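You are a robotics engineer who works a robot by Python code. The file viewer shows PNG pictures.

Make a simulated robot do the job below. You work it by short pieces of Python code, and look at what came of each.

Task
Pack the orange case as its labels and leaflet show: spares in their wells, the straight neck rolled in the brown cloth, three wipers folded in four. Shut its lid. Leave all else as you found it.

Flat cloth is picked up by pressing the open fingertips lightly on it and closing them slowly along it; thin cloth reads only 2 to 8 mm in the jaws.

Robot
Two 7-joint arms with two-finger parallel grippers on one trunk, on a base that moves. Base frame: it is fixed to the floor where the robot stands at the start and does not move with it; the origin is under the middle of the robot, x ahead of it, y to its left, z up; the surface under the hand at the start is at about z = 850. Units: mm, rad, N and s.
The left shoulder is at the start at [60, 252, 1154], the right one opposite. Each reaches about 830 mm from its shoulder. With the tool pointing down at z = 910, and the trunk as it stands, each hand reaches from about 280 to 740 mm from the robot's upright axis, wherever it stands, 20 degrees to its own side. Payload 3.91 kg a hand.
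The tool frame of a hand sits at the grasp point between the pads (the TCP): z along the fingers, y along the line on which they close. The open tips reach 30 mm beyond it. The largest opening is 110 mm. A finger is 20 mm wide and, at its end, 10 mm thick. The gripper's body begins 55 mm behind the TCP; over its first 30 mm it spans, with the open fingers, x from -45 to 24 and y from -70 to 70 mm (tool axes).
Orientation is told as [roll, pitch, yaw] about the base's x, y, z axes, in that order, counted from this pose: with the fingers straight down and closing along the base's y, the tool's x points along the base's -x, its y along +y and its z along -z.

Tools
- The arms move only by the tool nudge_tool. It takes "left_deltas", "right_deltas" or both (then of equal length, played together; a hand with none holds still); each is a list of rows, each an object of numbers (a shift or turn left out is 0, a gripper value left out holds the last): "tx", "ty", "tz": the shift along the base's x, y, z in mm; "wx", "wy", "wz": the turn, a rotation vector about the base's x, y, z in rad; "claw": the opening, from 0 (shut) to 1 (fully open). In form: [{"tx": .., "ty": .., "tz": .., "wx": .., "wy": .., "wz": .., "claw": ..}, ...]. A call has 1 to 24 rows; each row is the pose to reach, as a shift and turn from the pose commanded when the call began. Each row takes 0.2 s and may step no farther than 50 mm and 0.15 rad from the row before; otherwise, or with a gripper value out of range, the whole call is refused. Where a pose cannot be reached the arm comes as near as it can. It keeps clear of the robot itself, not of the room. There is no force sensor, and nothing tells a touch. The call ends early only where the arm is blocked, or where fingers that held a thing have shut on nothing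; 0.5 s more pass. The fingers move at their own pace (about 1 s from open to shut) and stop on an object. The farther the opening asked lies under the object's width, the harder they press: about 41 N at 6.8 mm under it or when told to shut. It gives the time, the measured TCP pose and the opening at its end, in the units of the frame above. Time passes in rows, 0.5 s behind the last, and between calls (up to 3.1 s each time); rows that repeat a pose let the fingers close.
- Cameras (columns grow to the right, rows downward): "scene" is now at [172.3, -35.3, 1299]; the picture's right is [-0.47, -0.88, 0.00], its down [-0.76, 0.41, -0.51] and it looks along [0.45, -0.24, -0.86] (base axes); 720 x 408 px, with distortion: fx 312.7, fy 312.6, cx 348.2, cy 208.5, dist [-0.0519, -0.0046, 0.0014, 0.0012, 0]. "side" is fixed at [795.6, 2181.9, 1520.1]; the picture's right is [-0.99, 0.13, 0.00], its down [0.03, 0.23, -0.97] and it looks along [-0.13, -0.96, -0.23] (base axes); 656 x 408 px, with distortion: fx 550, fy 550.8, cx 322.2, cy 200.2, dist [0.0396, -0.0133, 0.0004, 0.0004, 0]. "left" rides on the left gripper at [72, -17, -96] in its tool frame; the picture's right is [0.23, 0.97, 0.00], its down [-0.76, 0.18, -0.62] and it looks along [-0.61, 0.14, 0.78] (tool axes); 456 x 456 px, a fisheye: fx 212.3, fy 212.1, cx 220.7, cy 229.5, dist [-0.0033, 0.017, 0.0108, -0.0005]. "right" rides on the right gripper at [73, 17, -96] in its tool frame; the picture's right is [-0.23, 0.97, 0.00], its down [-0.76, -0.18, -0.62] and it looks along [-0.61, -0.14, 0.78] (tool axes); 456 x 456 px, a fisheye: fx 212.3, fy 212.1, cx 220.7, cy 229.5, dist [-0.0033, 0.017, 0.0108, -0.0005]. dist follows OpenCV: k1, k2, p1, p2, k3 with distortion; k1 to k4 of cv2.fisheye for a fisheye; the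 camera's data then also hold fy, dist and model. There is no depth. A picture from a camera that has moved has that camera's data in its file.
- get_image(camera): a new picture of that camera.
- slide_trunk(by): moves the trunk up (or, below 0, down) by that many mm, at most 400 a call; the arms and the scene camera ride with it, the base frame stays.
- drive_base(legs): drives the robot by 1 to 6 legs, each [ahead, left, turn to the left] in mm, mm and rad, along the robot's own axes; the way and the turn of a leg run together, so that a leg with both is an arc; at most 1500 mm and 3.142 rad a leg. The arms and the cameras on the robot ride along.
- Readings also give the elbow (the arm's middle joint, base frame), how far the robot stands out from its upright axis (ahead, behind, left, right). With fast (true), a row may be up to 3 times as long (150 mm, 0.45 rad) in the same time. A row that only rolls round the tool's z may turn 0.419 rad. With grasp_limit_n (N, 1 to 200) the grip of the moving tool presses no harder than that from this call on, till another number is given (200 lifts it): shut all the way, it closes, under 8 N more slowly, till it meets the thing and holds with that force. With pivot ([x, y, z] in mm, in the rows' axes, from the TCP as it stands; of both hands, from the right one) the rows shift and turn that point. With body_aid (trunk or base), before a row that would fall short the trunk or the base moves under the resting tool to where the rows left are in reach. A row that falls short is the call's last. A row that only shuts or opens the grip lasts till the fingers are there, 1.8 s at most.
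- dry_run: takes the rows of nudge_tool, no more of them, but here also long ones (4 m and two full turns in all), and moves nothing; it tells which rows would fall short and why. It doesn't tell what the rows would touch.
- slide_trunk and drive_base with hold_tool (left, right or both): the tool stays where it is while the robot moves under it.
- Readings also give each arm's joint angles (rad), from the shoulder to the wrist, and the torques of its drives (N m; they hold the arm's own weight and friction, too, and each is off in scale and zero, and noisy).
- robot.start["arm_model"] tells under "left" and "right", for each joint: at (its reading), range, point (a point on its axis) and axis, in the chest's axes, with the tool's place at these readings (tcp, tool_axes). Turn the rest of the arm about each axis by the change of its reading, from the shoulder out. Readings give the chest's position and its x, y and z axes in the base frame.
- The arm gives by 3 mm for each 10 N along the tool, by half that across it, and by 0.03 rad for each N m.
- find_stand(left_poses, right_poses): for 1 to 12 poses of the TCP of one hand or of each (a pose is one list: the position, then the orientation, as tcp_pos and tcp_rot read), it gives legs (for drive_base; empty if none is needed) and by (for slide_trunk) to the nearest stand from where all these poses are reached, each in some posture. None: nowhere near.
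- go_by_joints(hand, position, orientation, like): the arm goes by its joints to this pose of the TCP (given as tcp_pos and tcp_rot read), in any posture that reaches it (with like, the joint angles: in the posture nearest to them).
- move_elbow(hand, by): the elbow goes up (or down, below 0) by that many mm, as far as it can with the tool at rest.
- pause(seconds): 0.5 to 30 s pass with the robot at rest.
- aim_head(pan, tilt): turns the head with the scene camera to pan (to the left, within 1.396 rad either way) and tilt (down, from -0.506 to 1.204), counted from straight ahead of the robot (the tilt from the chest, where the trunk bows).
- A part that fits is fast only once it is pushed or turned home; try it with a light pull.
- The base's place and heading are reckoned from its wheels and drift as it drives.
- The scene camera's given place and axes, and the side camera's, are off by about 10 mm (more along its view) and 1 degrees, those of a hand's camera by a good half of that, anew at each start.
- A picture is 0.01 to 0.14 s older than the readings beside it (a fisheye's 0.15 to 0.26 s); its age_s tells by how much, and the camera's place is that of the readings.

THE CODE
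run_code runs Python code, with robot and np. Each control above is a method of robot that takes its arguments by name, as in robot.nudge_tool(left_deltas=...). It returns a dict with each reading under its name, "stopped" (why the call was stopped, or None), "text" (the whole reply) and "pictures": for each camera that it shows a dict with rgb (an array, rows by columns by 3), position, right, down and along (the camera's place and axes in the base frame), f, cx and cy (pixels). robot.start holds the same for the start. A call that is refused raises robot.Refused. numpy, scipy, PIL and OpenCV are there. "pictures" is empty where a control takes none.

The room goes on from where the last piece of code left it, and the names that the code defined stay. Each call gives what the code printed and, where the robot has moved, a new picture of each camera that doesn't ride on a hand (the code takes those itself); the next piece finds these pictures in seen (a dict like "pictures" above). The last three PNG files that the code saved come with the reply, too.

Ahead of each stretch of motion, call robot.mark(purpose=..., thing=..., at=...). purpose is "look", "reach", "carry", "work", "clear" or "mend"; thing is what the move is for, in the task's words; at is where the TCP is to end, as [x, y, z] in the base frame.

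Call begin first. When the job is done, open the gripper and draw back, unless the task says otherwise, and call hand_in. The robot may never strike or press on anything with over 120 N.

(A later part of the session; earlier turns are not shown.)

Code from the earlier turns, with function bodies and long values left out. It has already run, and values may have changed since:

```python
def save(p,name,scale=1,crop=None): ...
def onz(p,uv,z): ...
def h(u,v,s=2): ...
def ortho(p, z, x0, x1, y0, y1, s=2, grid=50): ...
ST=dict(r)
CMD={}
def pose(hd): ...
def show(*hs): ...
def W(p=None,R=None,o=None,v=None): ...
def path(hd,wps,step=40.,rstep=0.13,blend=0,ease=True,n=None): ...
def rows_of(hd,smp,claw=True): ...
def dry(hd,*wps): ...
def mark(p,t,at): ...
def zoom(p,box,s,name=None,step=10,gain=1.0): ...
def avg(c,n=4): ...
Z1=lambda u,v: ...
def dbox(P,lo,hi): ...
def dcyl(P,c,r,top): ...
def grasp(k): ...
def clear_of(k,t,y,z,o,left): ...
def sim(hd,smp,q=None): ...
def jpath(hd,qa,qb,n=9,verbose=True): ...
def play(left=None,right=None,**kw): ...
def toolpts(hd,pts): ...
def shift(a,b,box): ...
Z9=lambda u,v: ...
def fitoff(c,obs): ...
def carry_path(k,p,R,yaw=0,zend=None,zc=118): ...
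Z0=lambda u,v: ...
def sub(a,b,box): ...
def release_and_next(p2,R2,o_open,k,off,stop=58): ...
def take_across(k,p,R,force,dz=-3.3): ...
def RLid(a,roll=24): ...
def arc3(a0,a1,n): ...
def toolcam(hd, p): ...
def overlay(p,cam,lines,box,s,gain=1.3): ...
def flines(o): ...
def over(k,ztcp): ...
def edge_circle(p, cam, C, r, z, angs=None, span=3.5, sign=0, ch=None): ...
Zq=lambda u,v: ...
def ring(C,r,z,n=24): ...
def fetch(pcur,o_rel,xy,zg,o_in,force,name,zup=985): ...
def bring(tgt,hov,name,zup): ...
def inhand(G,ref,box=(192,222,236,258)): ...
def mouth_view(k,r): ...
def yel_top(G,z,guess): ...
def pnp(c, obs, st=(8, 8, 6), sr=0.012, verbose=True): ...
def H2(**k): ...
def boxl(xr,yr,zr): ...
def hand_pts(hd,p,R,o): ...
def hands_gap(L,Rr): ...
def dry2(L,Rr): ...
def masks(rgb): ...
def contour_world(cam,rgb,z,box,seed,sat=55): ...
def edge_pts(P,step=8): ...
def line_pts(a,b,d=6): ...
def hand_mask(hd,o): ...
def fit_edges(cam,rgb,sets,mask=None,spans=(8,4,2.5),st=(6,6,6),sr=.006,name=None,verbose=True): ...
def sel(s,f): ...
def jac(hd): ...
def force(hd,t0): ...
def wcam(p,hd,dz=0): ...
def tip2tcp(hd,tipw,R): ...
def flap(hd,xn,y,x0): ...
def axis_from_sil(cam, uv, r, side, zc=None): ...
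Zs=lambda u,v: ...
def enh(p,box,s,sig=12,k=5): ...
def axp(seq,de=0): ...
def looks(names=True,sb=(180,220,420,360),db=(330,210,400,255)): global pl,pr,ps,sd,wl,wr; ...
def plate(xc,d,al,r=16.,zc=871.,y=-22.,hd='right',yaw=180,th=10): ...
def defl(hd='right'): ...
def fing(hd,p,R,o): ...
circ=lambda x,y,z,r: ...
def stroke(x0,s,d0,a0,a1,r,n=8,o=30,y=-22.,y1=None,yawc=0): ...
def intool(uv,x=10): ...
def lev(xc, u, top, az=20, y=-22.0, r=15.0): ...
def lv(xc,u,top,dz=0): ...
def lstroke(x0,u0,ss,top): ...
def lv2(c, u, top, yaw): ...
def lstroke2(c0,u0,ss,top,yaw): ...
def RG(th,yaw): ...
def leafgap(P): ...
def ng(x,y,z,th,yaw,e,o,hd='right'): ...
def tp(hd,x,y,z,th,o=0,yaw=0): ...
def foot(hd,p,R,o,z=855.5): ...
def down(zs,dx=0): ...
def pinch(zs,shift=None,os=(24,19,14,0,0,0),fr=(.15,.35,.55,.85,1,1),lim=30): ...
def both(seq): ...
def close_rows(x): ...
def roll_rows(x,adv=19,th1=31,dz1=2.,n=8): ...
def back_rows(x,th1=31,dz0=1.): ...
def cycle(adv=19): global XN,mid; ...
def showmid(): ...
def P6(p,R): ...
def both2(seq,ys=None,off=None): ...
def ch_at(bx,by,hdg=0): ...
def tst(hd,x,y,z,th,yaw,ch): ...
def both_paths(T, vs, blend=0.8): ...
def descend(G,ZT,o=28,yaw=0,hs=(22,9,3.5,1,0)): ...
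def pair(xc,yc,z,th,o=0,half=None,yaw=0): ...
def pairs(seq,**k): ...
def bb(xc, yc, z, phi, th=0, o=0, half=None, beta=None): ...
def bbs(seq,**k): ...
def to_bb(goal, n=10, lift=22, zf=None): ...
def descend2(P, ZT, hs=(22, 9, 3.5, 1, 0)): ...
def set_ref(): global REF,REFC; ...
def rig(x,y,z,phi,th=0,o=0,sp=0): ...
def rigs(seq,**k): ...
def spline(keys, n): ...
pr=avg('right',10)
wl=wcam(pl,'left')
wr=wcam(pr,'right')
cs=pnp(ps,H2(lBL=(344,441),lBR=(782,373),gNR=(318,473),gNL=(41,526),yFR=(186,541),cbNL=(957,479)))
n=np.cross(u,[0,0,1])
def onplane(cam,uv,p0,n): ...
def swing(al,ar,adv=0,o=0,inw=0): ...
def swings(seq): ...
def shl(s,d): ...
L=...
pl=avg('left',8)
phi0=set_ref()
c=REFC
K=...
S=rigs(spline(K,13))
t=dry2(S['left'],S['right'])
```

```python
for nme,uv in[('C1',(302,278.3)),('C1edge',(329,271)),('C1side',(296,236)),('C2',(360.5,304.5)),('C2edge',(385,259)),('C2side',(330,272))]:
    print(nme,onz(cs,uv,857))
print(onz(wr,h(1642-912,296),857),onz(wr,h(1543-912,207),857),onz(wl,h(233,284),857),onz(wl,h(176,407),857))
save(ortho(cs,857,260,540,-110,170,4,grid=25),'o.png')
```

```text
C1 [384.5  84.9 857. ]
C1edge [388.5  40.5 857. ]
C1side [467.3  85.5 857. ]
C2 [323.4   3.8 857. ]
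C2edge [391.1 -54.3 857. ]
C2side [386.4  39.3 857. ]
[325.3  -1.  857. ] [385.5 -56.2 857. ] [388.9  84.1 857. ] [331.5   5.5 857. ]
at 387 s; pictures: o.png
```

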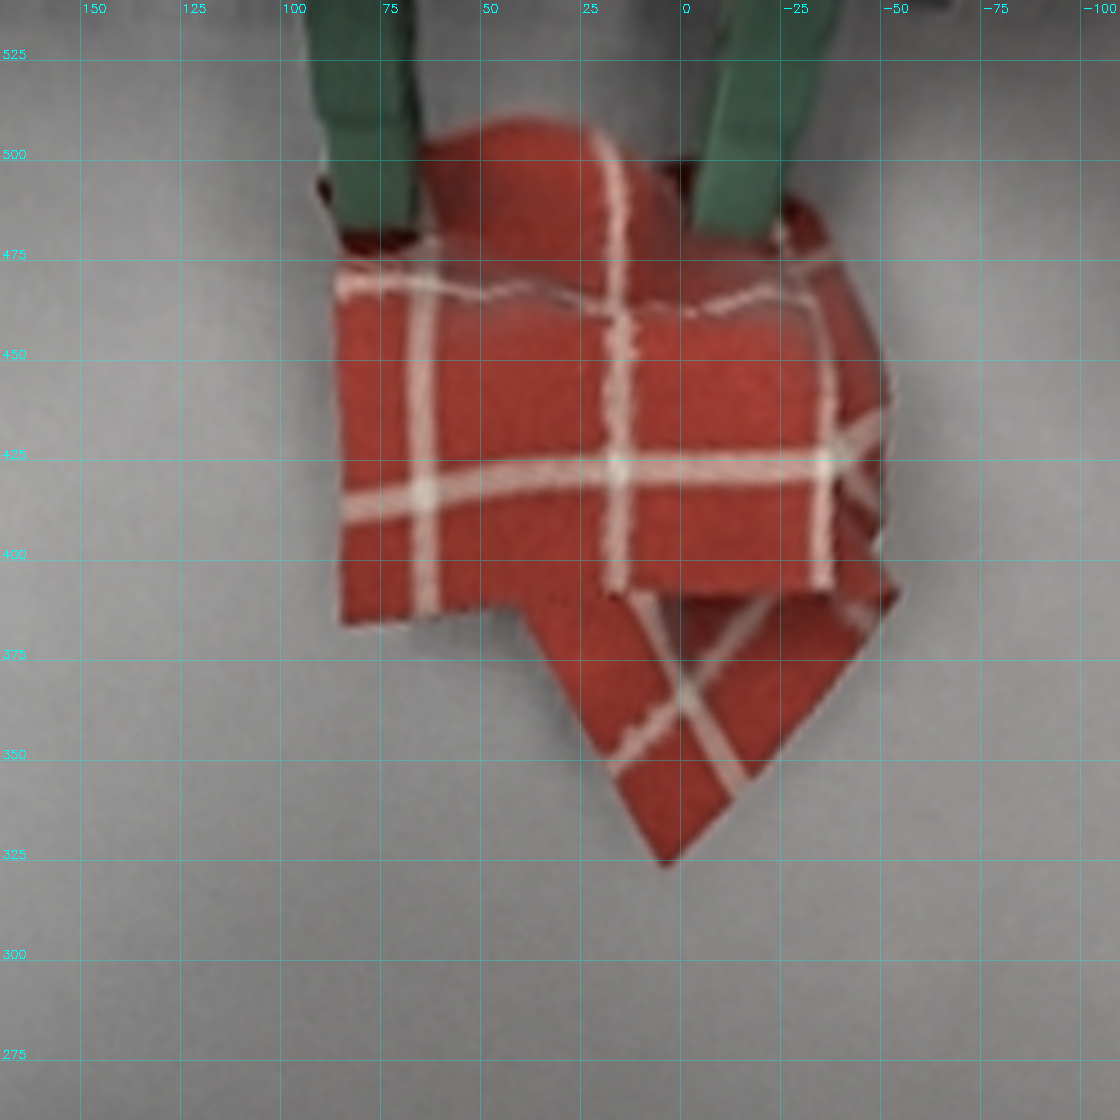

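```python
mark('mend','red wiper',[345,0,885])
p,R,_=CMD['right']
S=[(p,R,10),(p,R,22)]
sv=list(CMD['right']);CMD['right']=[p,R,22]
g=tp('right',338,-8,895,0,22,-42)
S+=path('right',[W(p-R[:,2]*16+[0,-3,0],R,22,10),W(p+[-25,-20,55],RG(8,-8),22,28),W(g[0]+[15,-10,25],RG(0,-38),22,36),W(*g,24)],blend=.8)
CMD['right']=sv
print(len(S),hands_gap([tuple(CMD['left'])],S),dry('right',S))
play(right=S);show('right');looks(sb=(220,150,490,370),db=(300,170,400,260))
pr=avg('right',12);wr=wcam(pr,'right');save((255*(ortho(wr,857,290,450,-90,110,7,grid=25)/255.)**(1/1.6)).astype(np.uint8),'sd.png')
```

```text
Traceback (most recent call last):
  File "code186", line 8, in <module>
    print(len(S),hands_gap([tuple(CMD['left'])],S),dry('right',S))
                                                   ~~~^^^^^^^^^^^
  File "code5", line 75, in dry
    smp=[(np.array(w['p'],float),w['R'],CMD[hd][2]) for w in wps]
                   ~^^^^^
TypeError: list indices must be integers or slices, not str
at 387 s; pictures: none, as the robot has not moved
```

```python
def dry1(hd,S): return robot.dry_run(**{hd+'_deltas':rows_of(hd,S[:24])})['text']
t=dry1('right',S);print(len(S),hands_gap([tuple(CMD['left'])],S),t)
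if 'every row' in t:
    play(right=S);show('right');looks(sb=(220,150,490,370),db=(300,170,400,260))
    pr=avg('right',12);wr=wcam(pr,'right');save((255*(ortho(wr,857,290,450,-90,110,7,grid=25)/255.)**(1/1.6)).astype(np.uint8),'sd.png')
```

```text
12 [20, 20, 22, 26, 33, 40, 46, 58, 71, 82, 85, 85] every row is in reach
right pos [342.1, -1.1, 923.8] rot [-0.005, 0.0, 0.841] open 21.4 elb [311.9, -307.1, 1143.0] 
   q [1.988, 0.531, -1.672, 2.105, 1.492, -1.487, 0.731] tq [13.78, -0.15, 8.57, 0.53, 0.1, -0.01, -0.14] 
   cmd [342.7  -2.  923.7]
t 390.4 stopped None base [-48.7, 89.2, -0.007] chest [-5.6, 89.6, 1161.2]
at 390 s; pictures: scene, side, lr.png, s.png, sd.png
```

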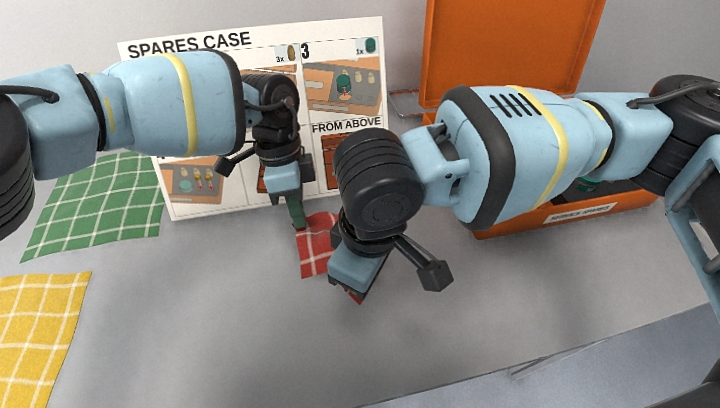

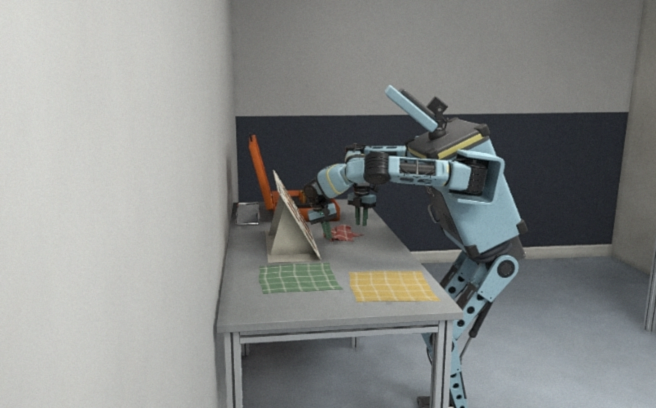

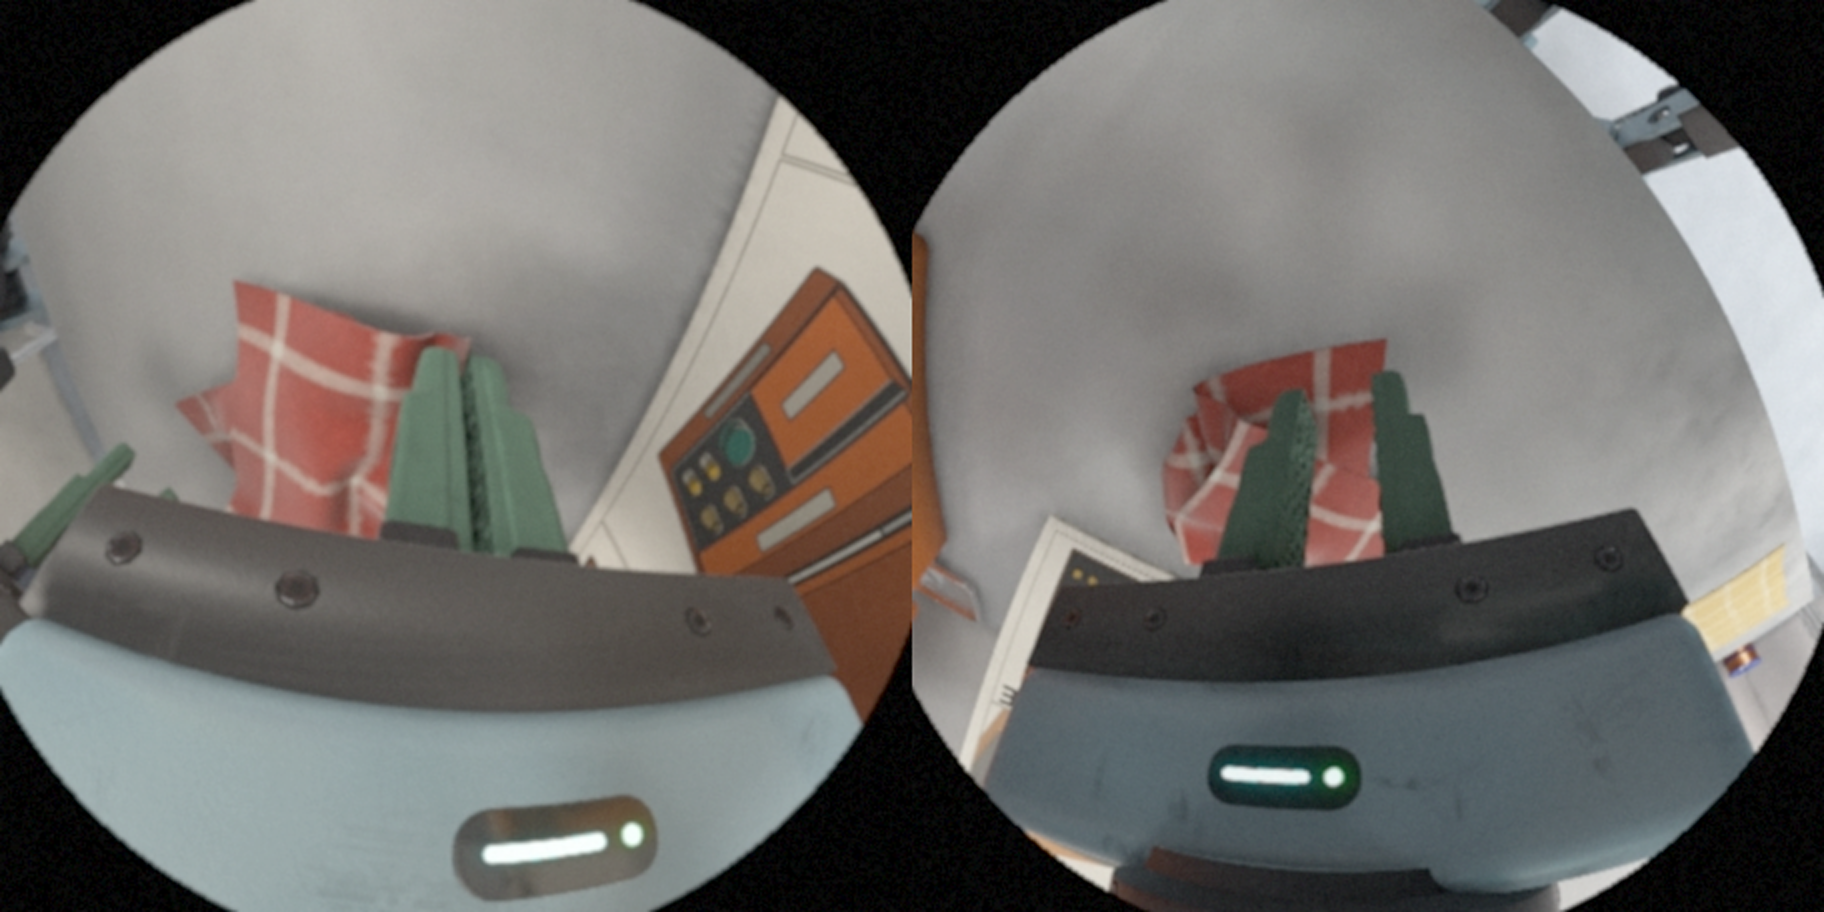

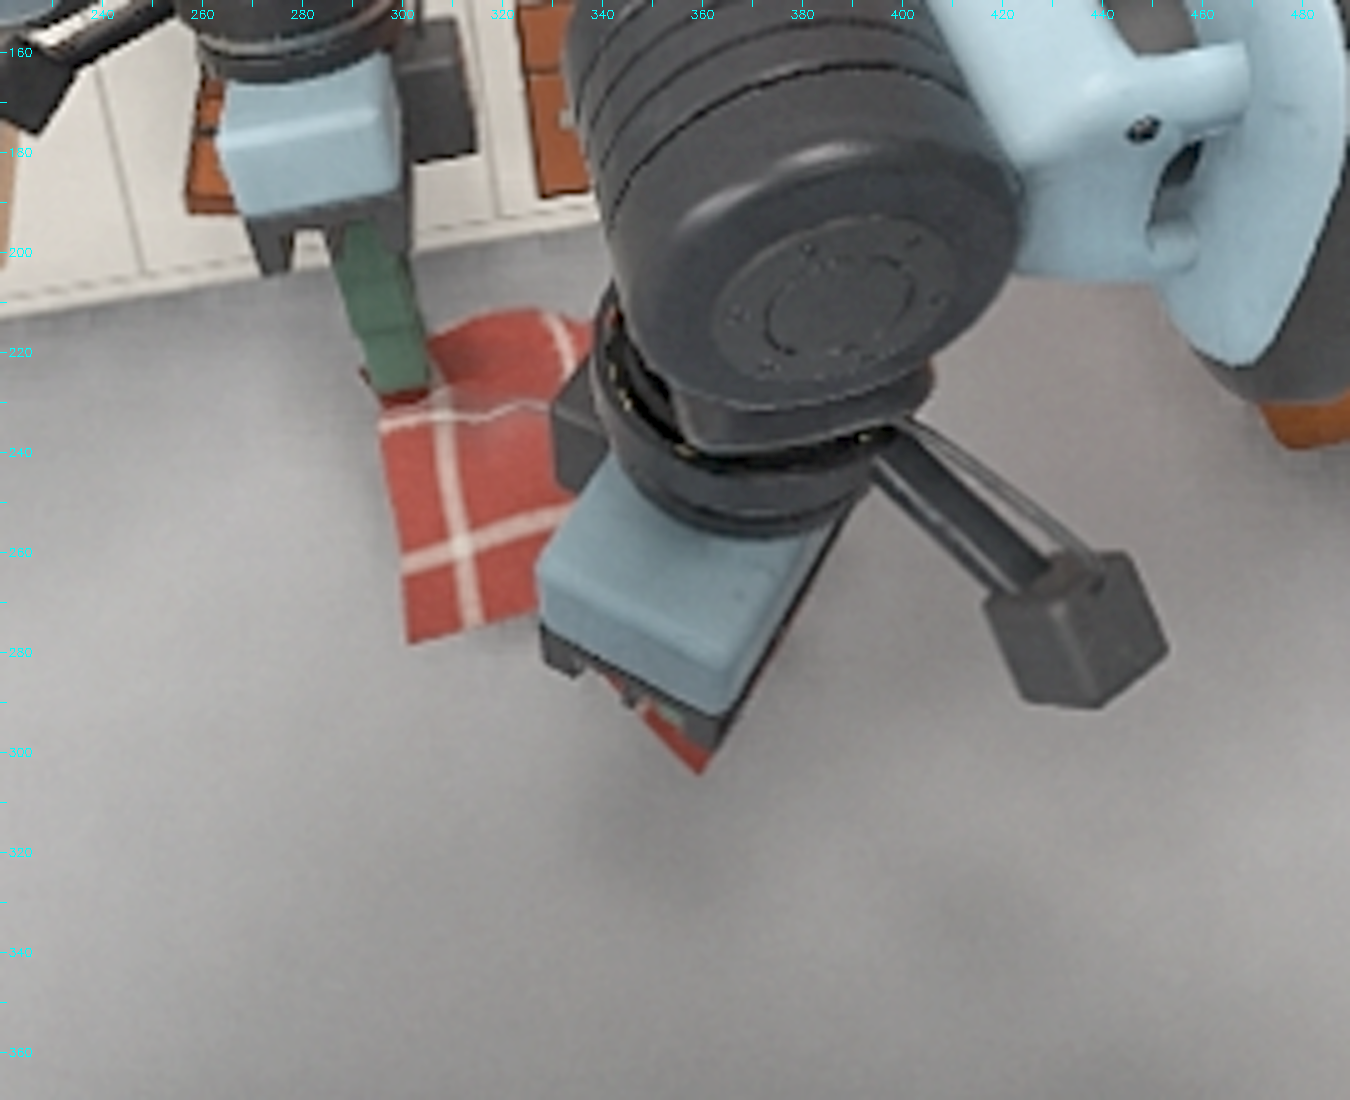

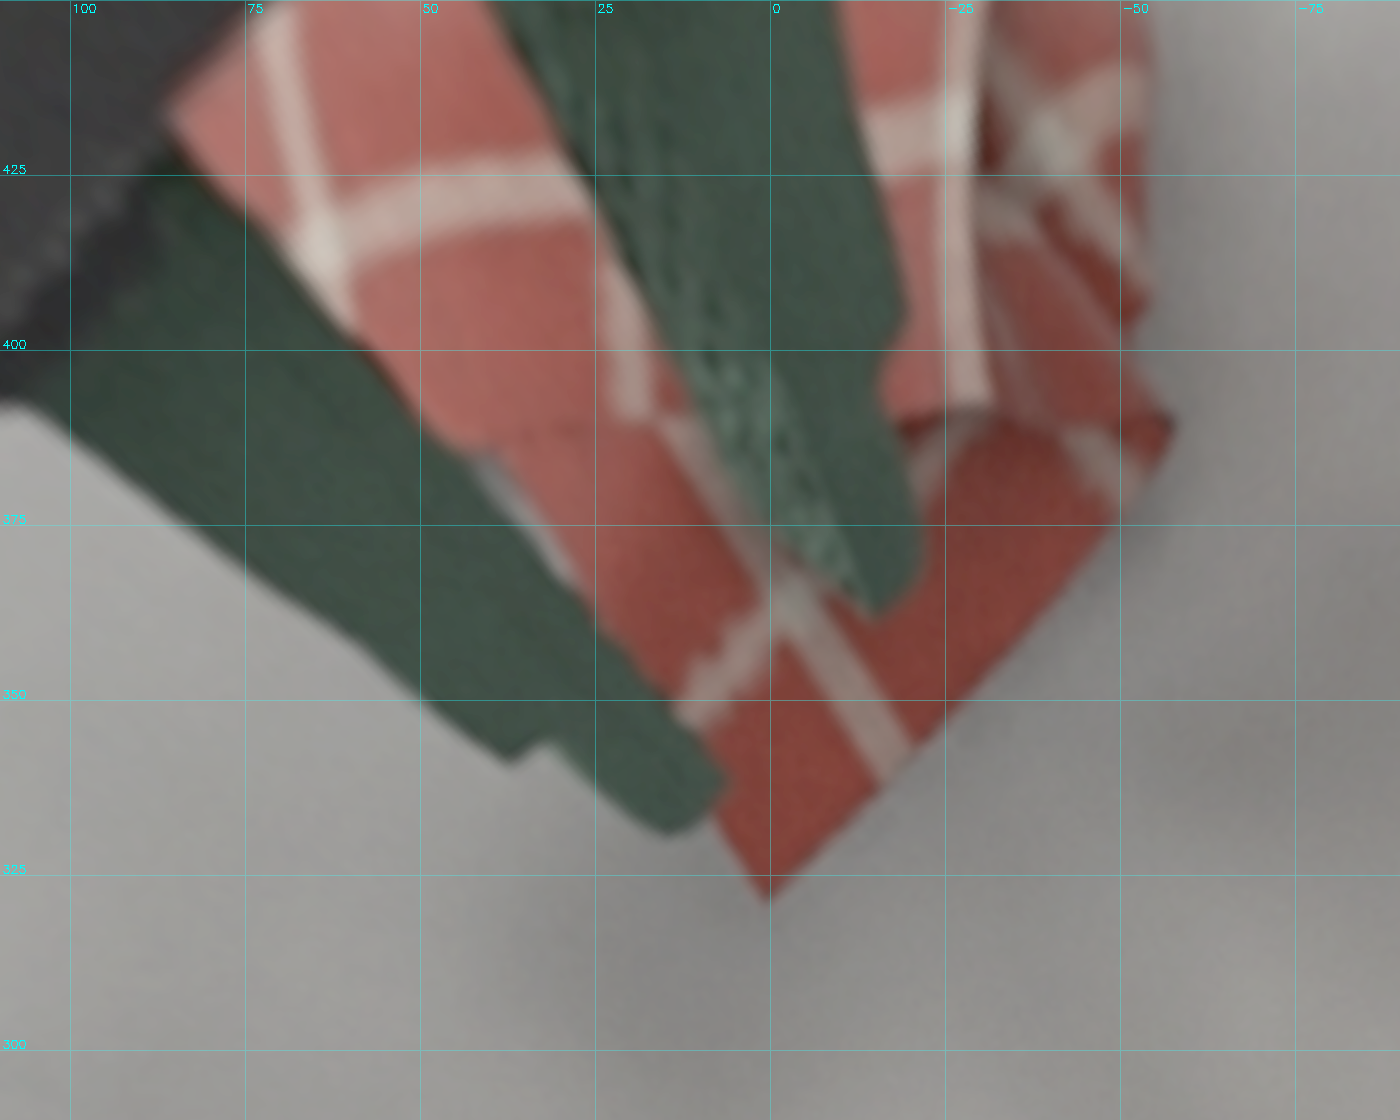

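```python
play(**descend2({'right':(344.9,-9.4)},{'right':881.8}));defl('right')
d=pose('right')[0][2]-CMD['right'][0][2]
pinch({'right':881.8+np.clip(d-2.5,-2,2)},os=(17,13,0,0),fr=(.3,.6,.9,1))
print(ST['right_opening']);looks(sb=(220,150,490,370),db=(300,170,400,260))
```

```text
right defl [-0.1, 0.2, 2.7] rot [-0.18, -0.38, 0.19]
0.0
at 398 s; pictures: scene, side, lr.png, s.png, sd.png
```

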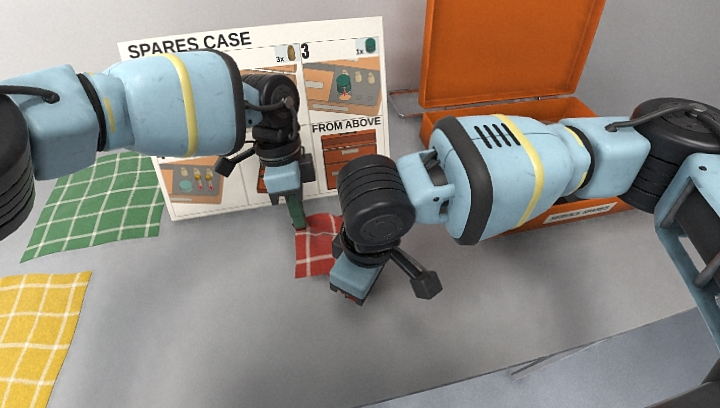

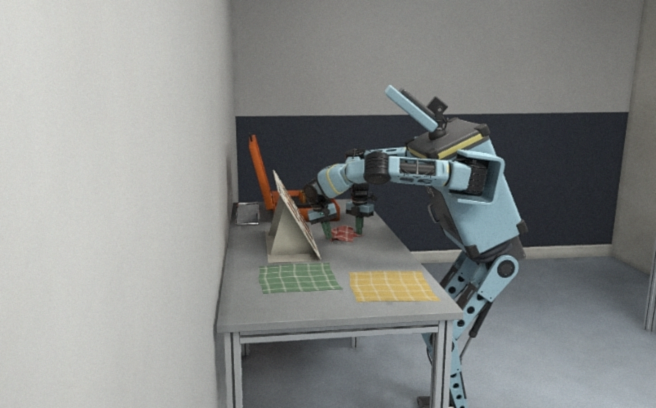

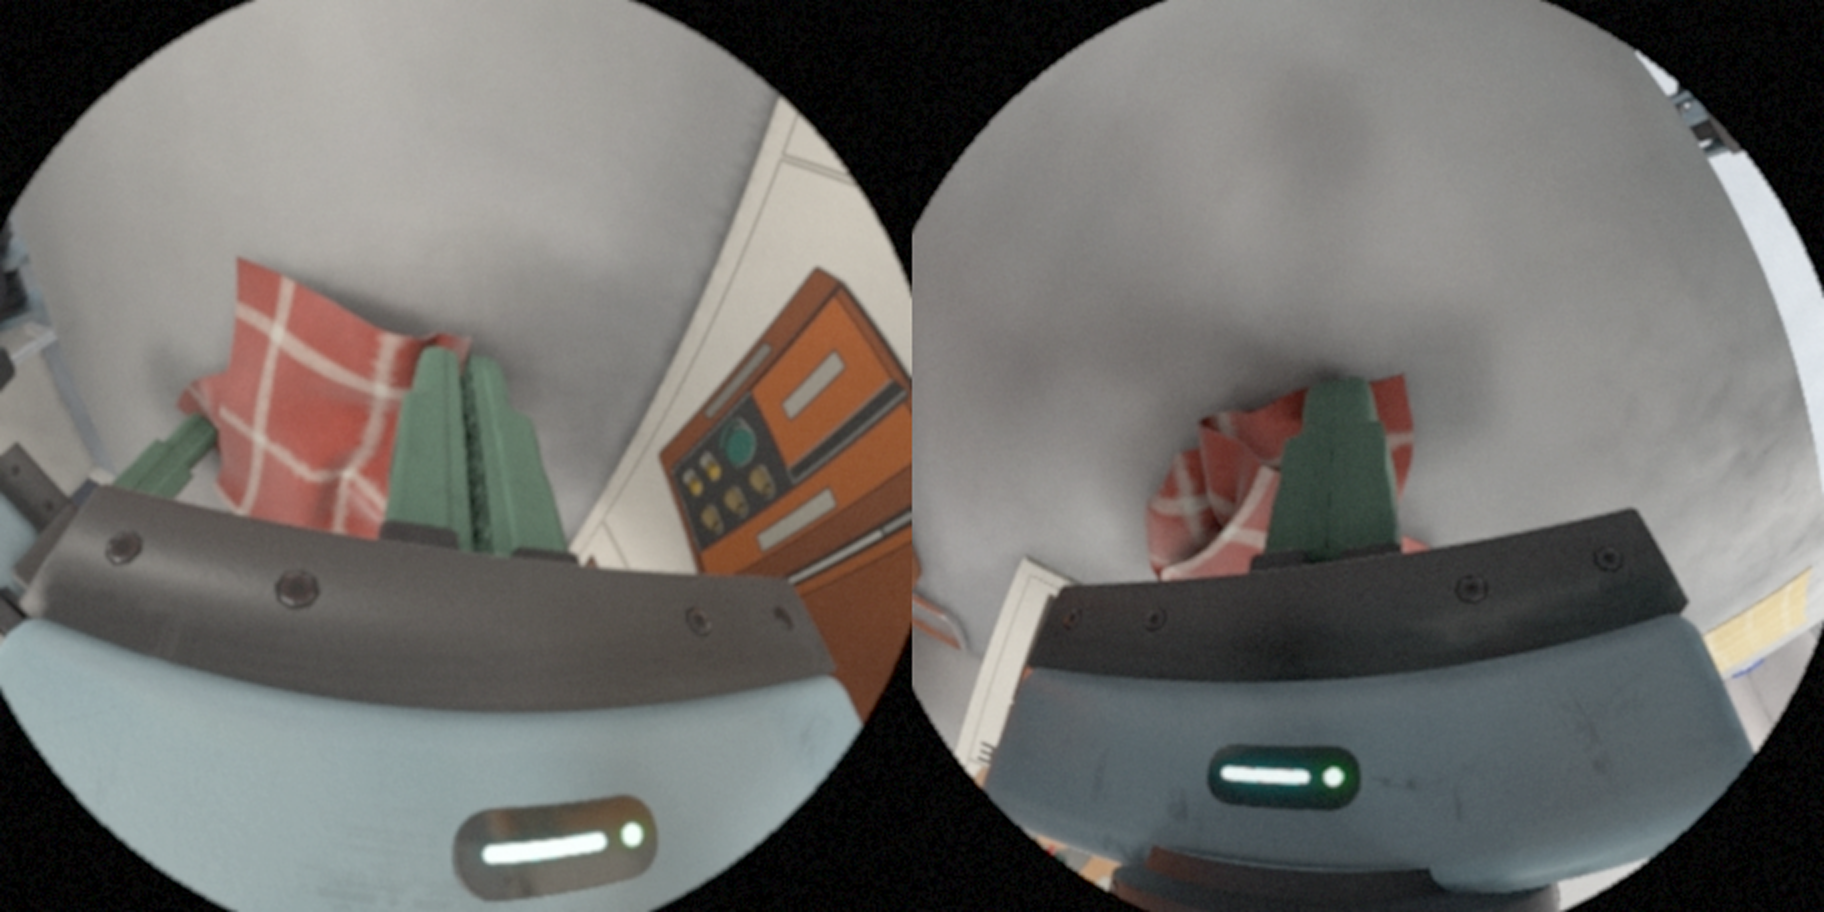

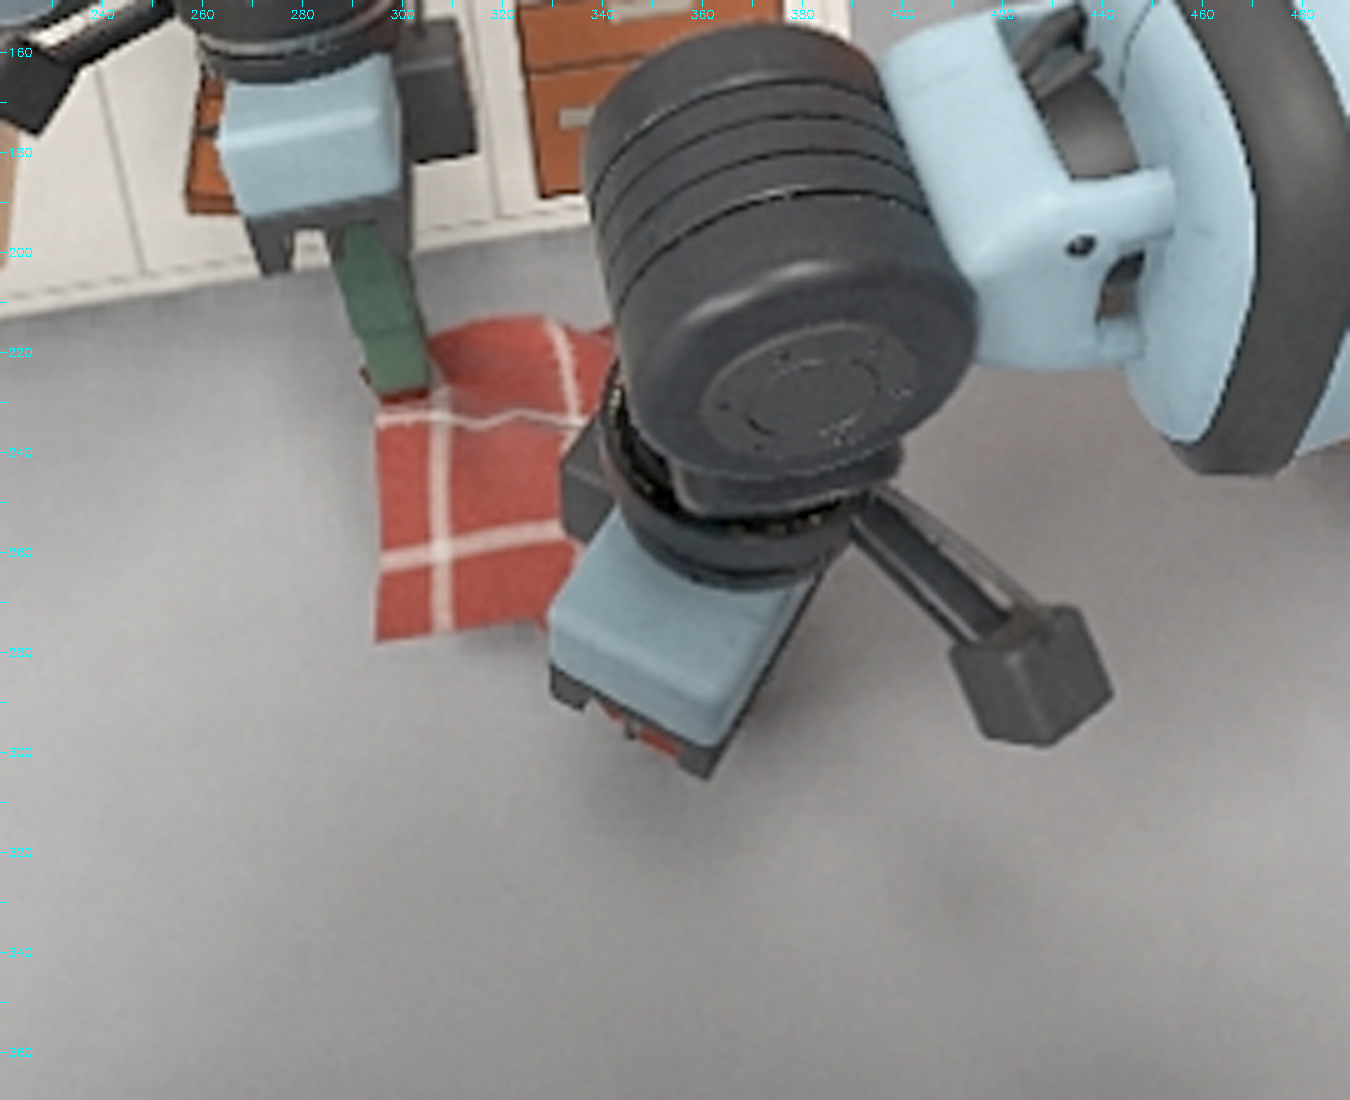

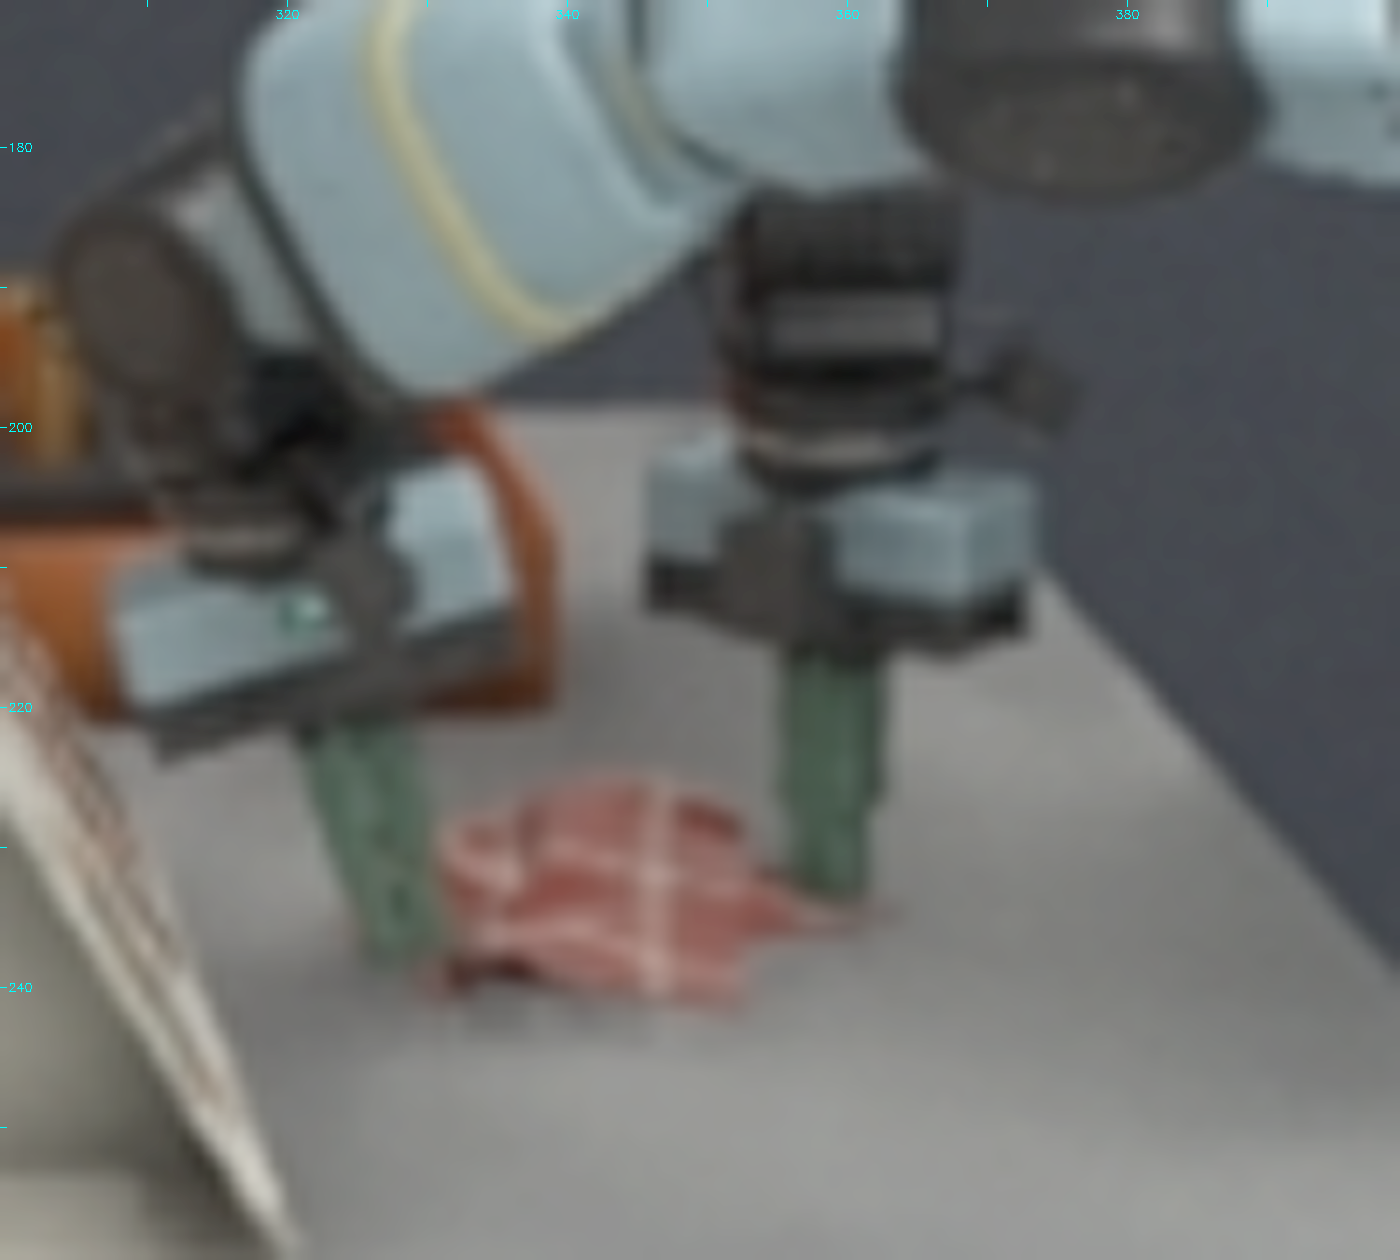

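```python
p,R,_=CMD['right'];e1=np.array([.743,-.669,0]);e2=np.array([.669,.743,0]);q=p+e1*6+e2*4
play(right=[(p+[0,0,7],R,0),(p+e1*3+e2*2+[0,0,10],R,16),(q+[0,0,10],R,32),(q+[0,0,8],R,32),(q+[0,0,3],R,32),(q+[0,0,-.3],R,32)]);defl('right')
a=avg('right',4)
pinch({'right':CMD['right'][0][2]},os=(27,22,18,14,0,0),fr=(.3,.6,.9,1,1,1))
print(ST['right_opening']);looks(sb=(220,150,490,370),db=(300,170,400,260))
save(np.hstack([zoom(a,(150,150,290,260),6,gain=1.5),zoom(pr,(150,150,290,260),6,gain=1.5)]),'s.png')
```

```text
right defl [-0.1, 0.0, 2.9] rot [0.14, -0.28, 0.01]
2.3
at 402 s; pictures: scene, side, lr.png, sd.png, s.png
```

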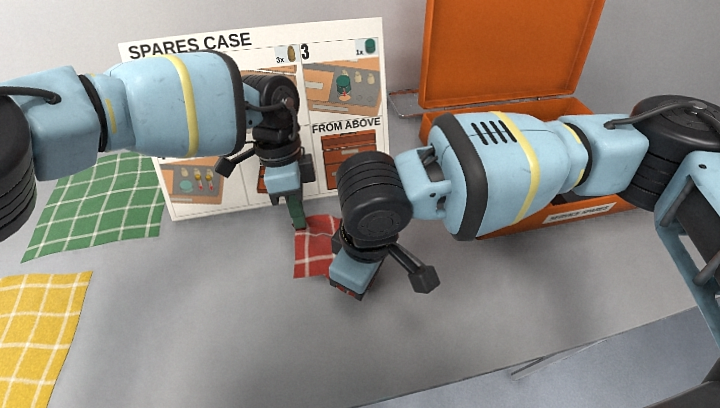

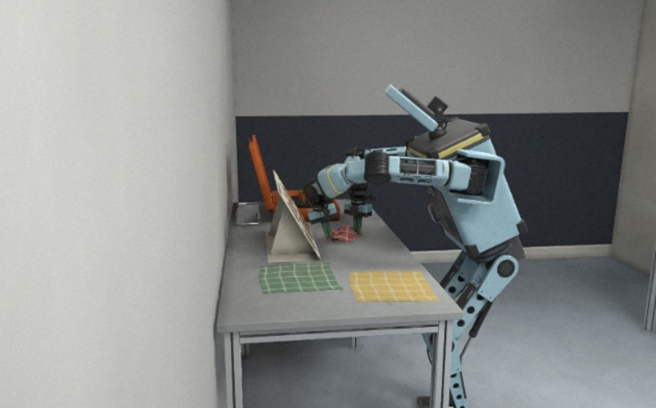

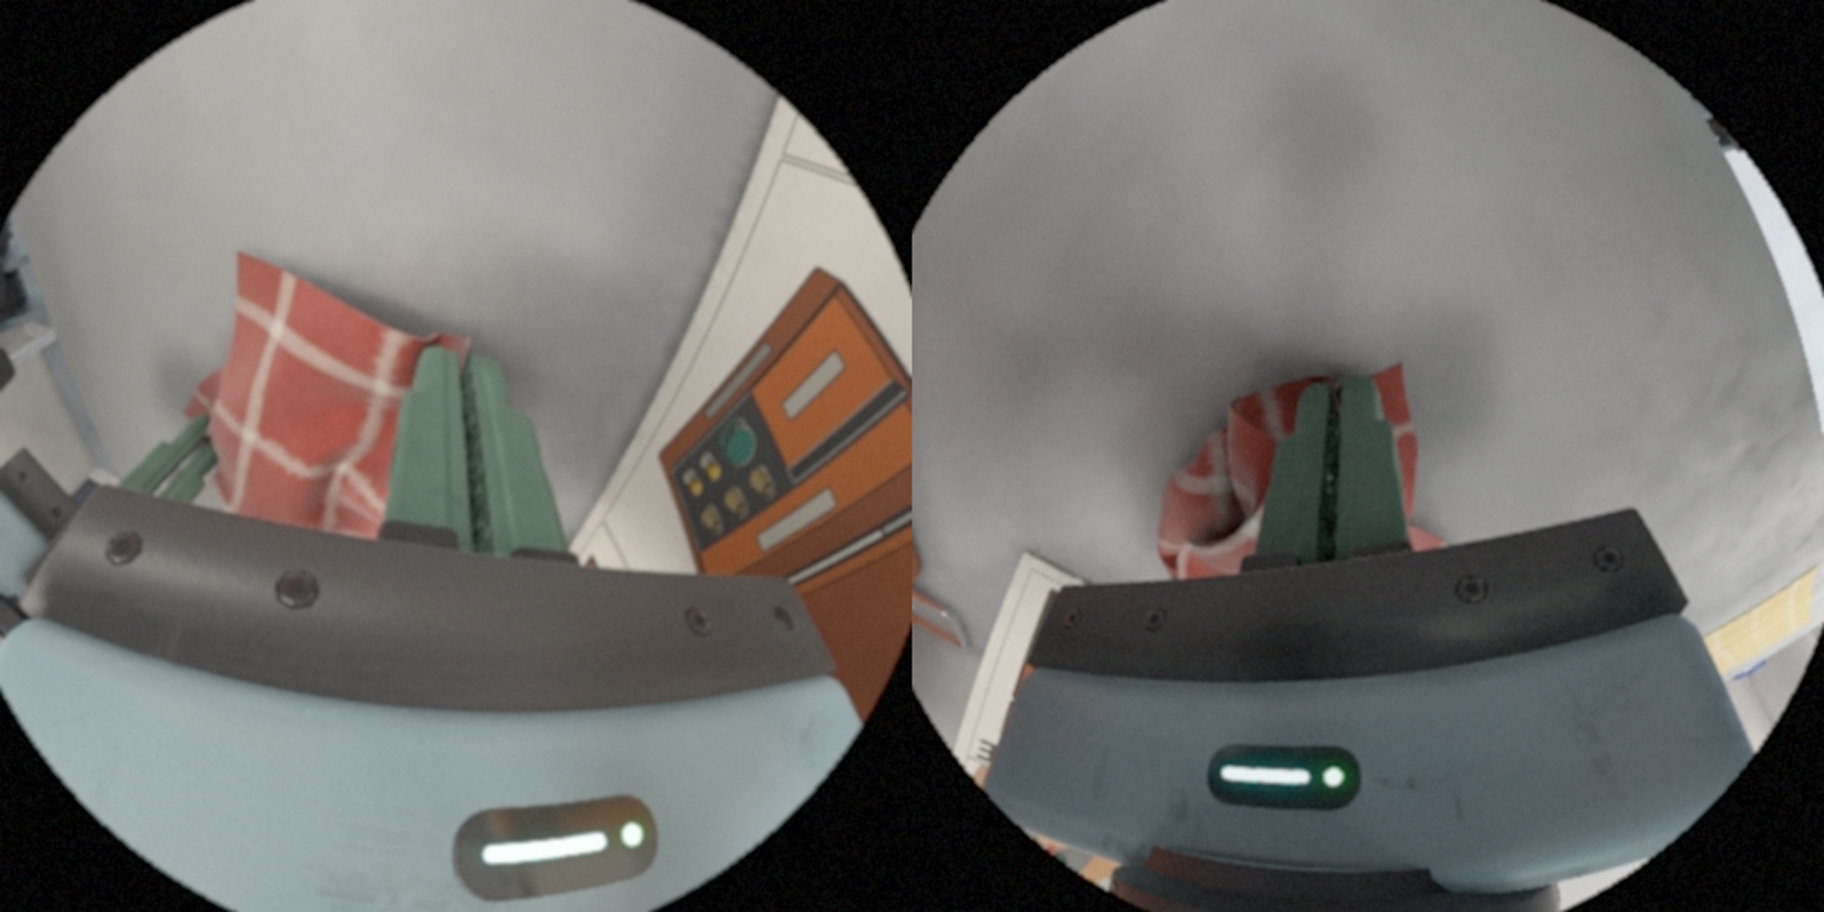

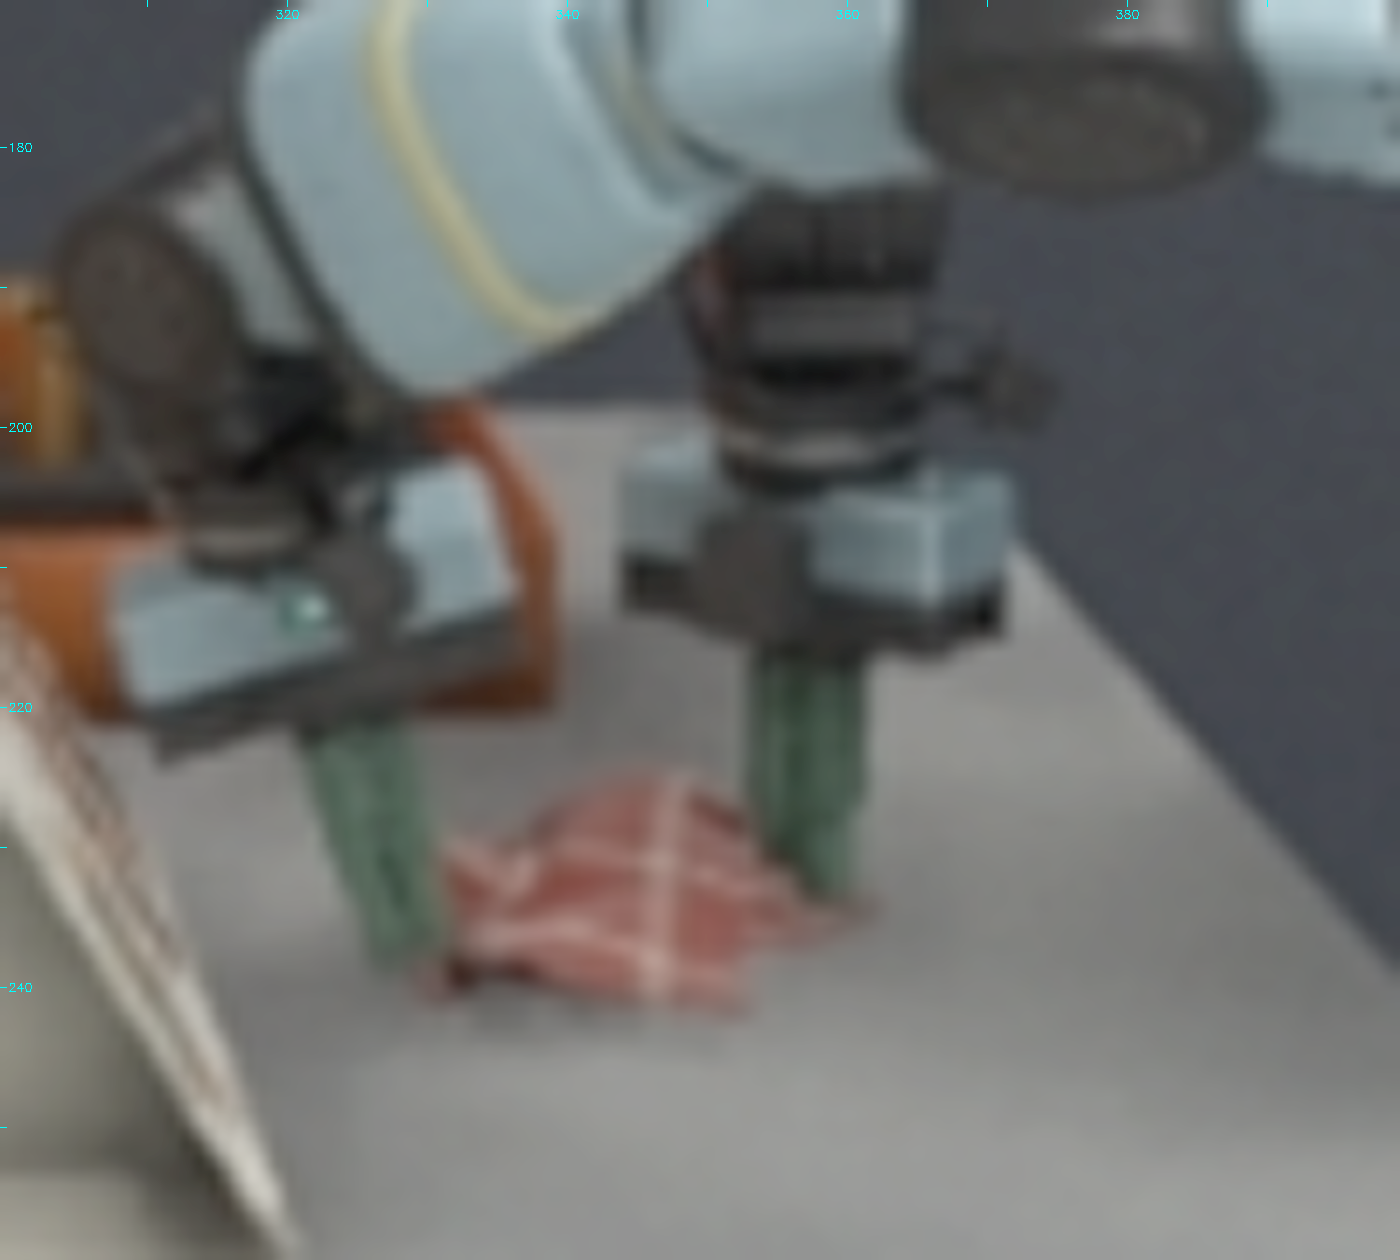

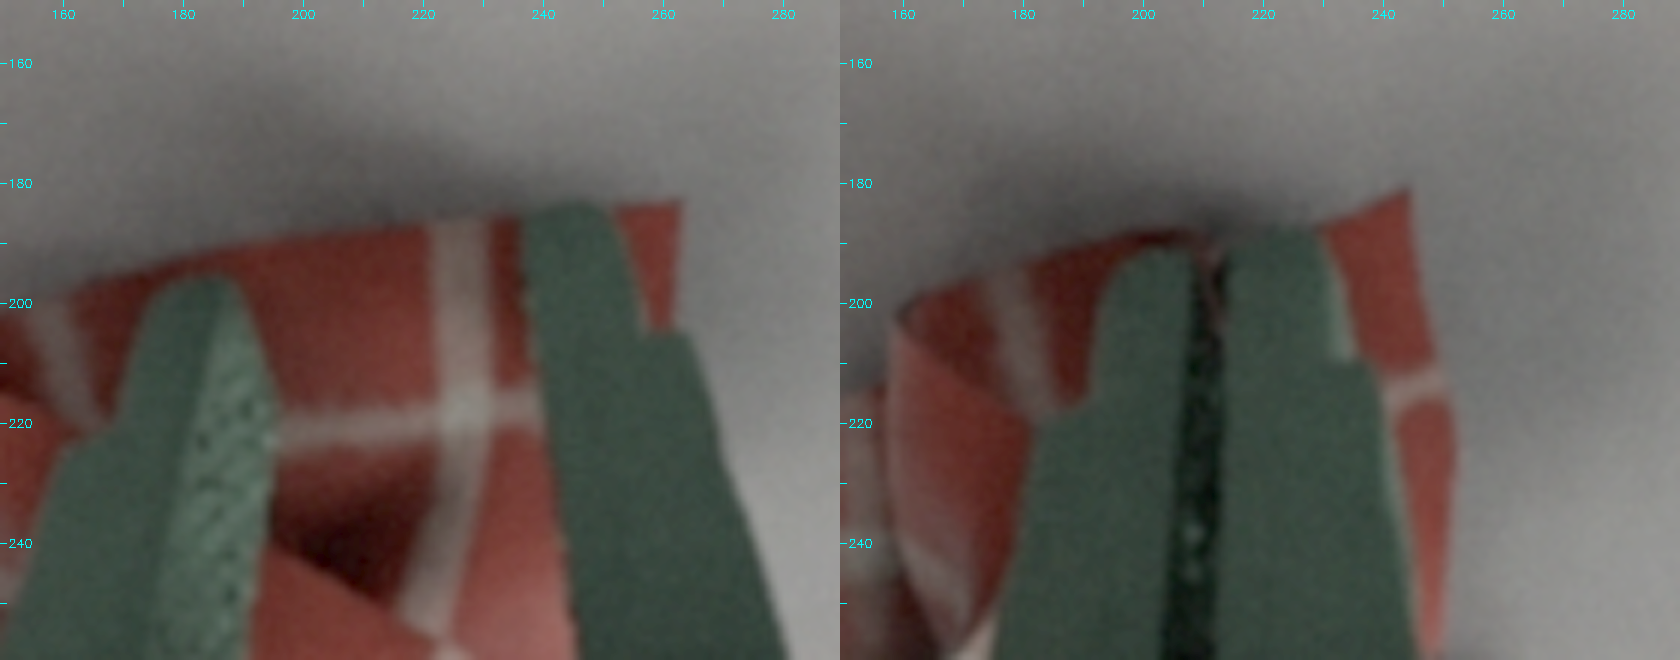

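```python
mark('mend','red wiper',[345,-85,935])
K=[(352,-10.5,855,-42,0),(347,-16,872,-30,0),(330,-45,897,15,0),(335,-75,908,60,0),(345,-88,910,90,0)]
S=[tp('right',x,y,z,0,0,yw) for x,y,z,yw,_ in spline(K,19)]
t=dry1('right',S);print(t,hands_gap([tuple(CMD['left'])],S))
if 'every row' in t:
    play(right=S);show('right');looks(sb=(220,150,490,370),db=(300,170,400,260))
```

```text
every row is in reach [77, 79, 83, 88, 95, 96, 97, 100, 103, 107, 112, 118, 122, 124, 124, 124, 126, 127, 128]
right pos [350.1, -82.1, 938.7] rot [0.0, 0.004, -3.14] open 2.3 elb [266.1, -377.0, 1164.1] 
   q [2.063, 0.78, -1.717, 2.182, 1.538, -1.461, -1.749] tq [12.78, 0.05, 8.27, 1.37, 0.12, -0.42, -0.16] 
   cmd [349.7 -82.  938.7]
t 405.8 stopped None base [-48.7, 89.2, -0.007] chest [-6.1, 89.6, 1162.5]
at 406 s; pictures: scene, side, lr.png, s.png, sd.png
```

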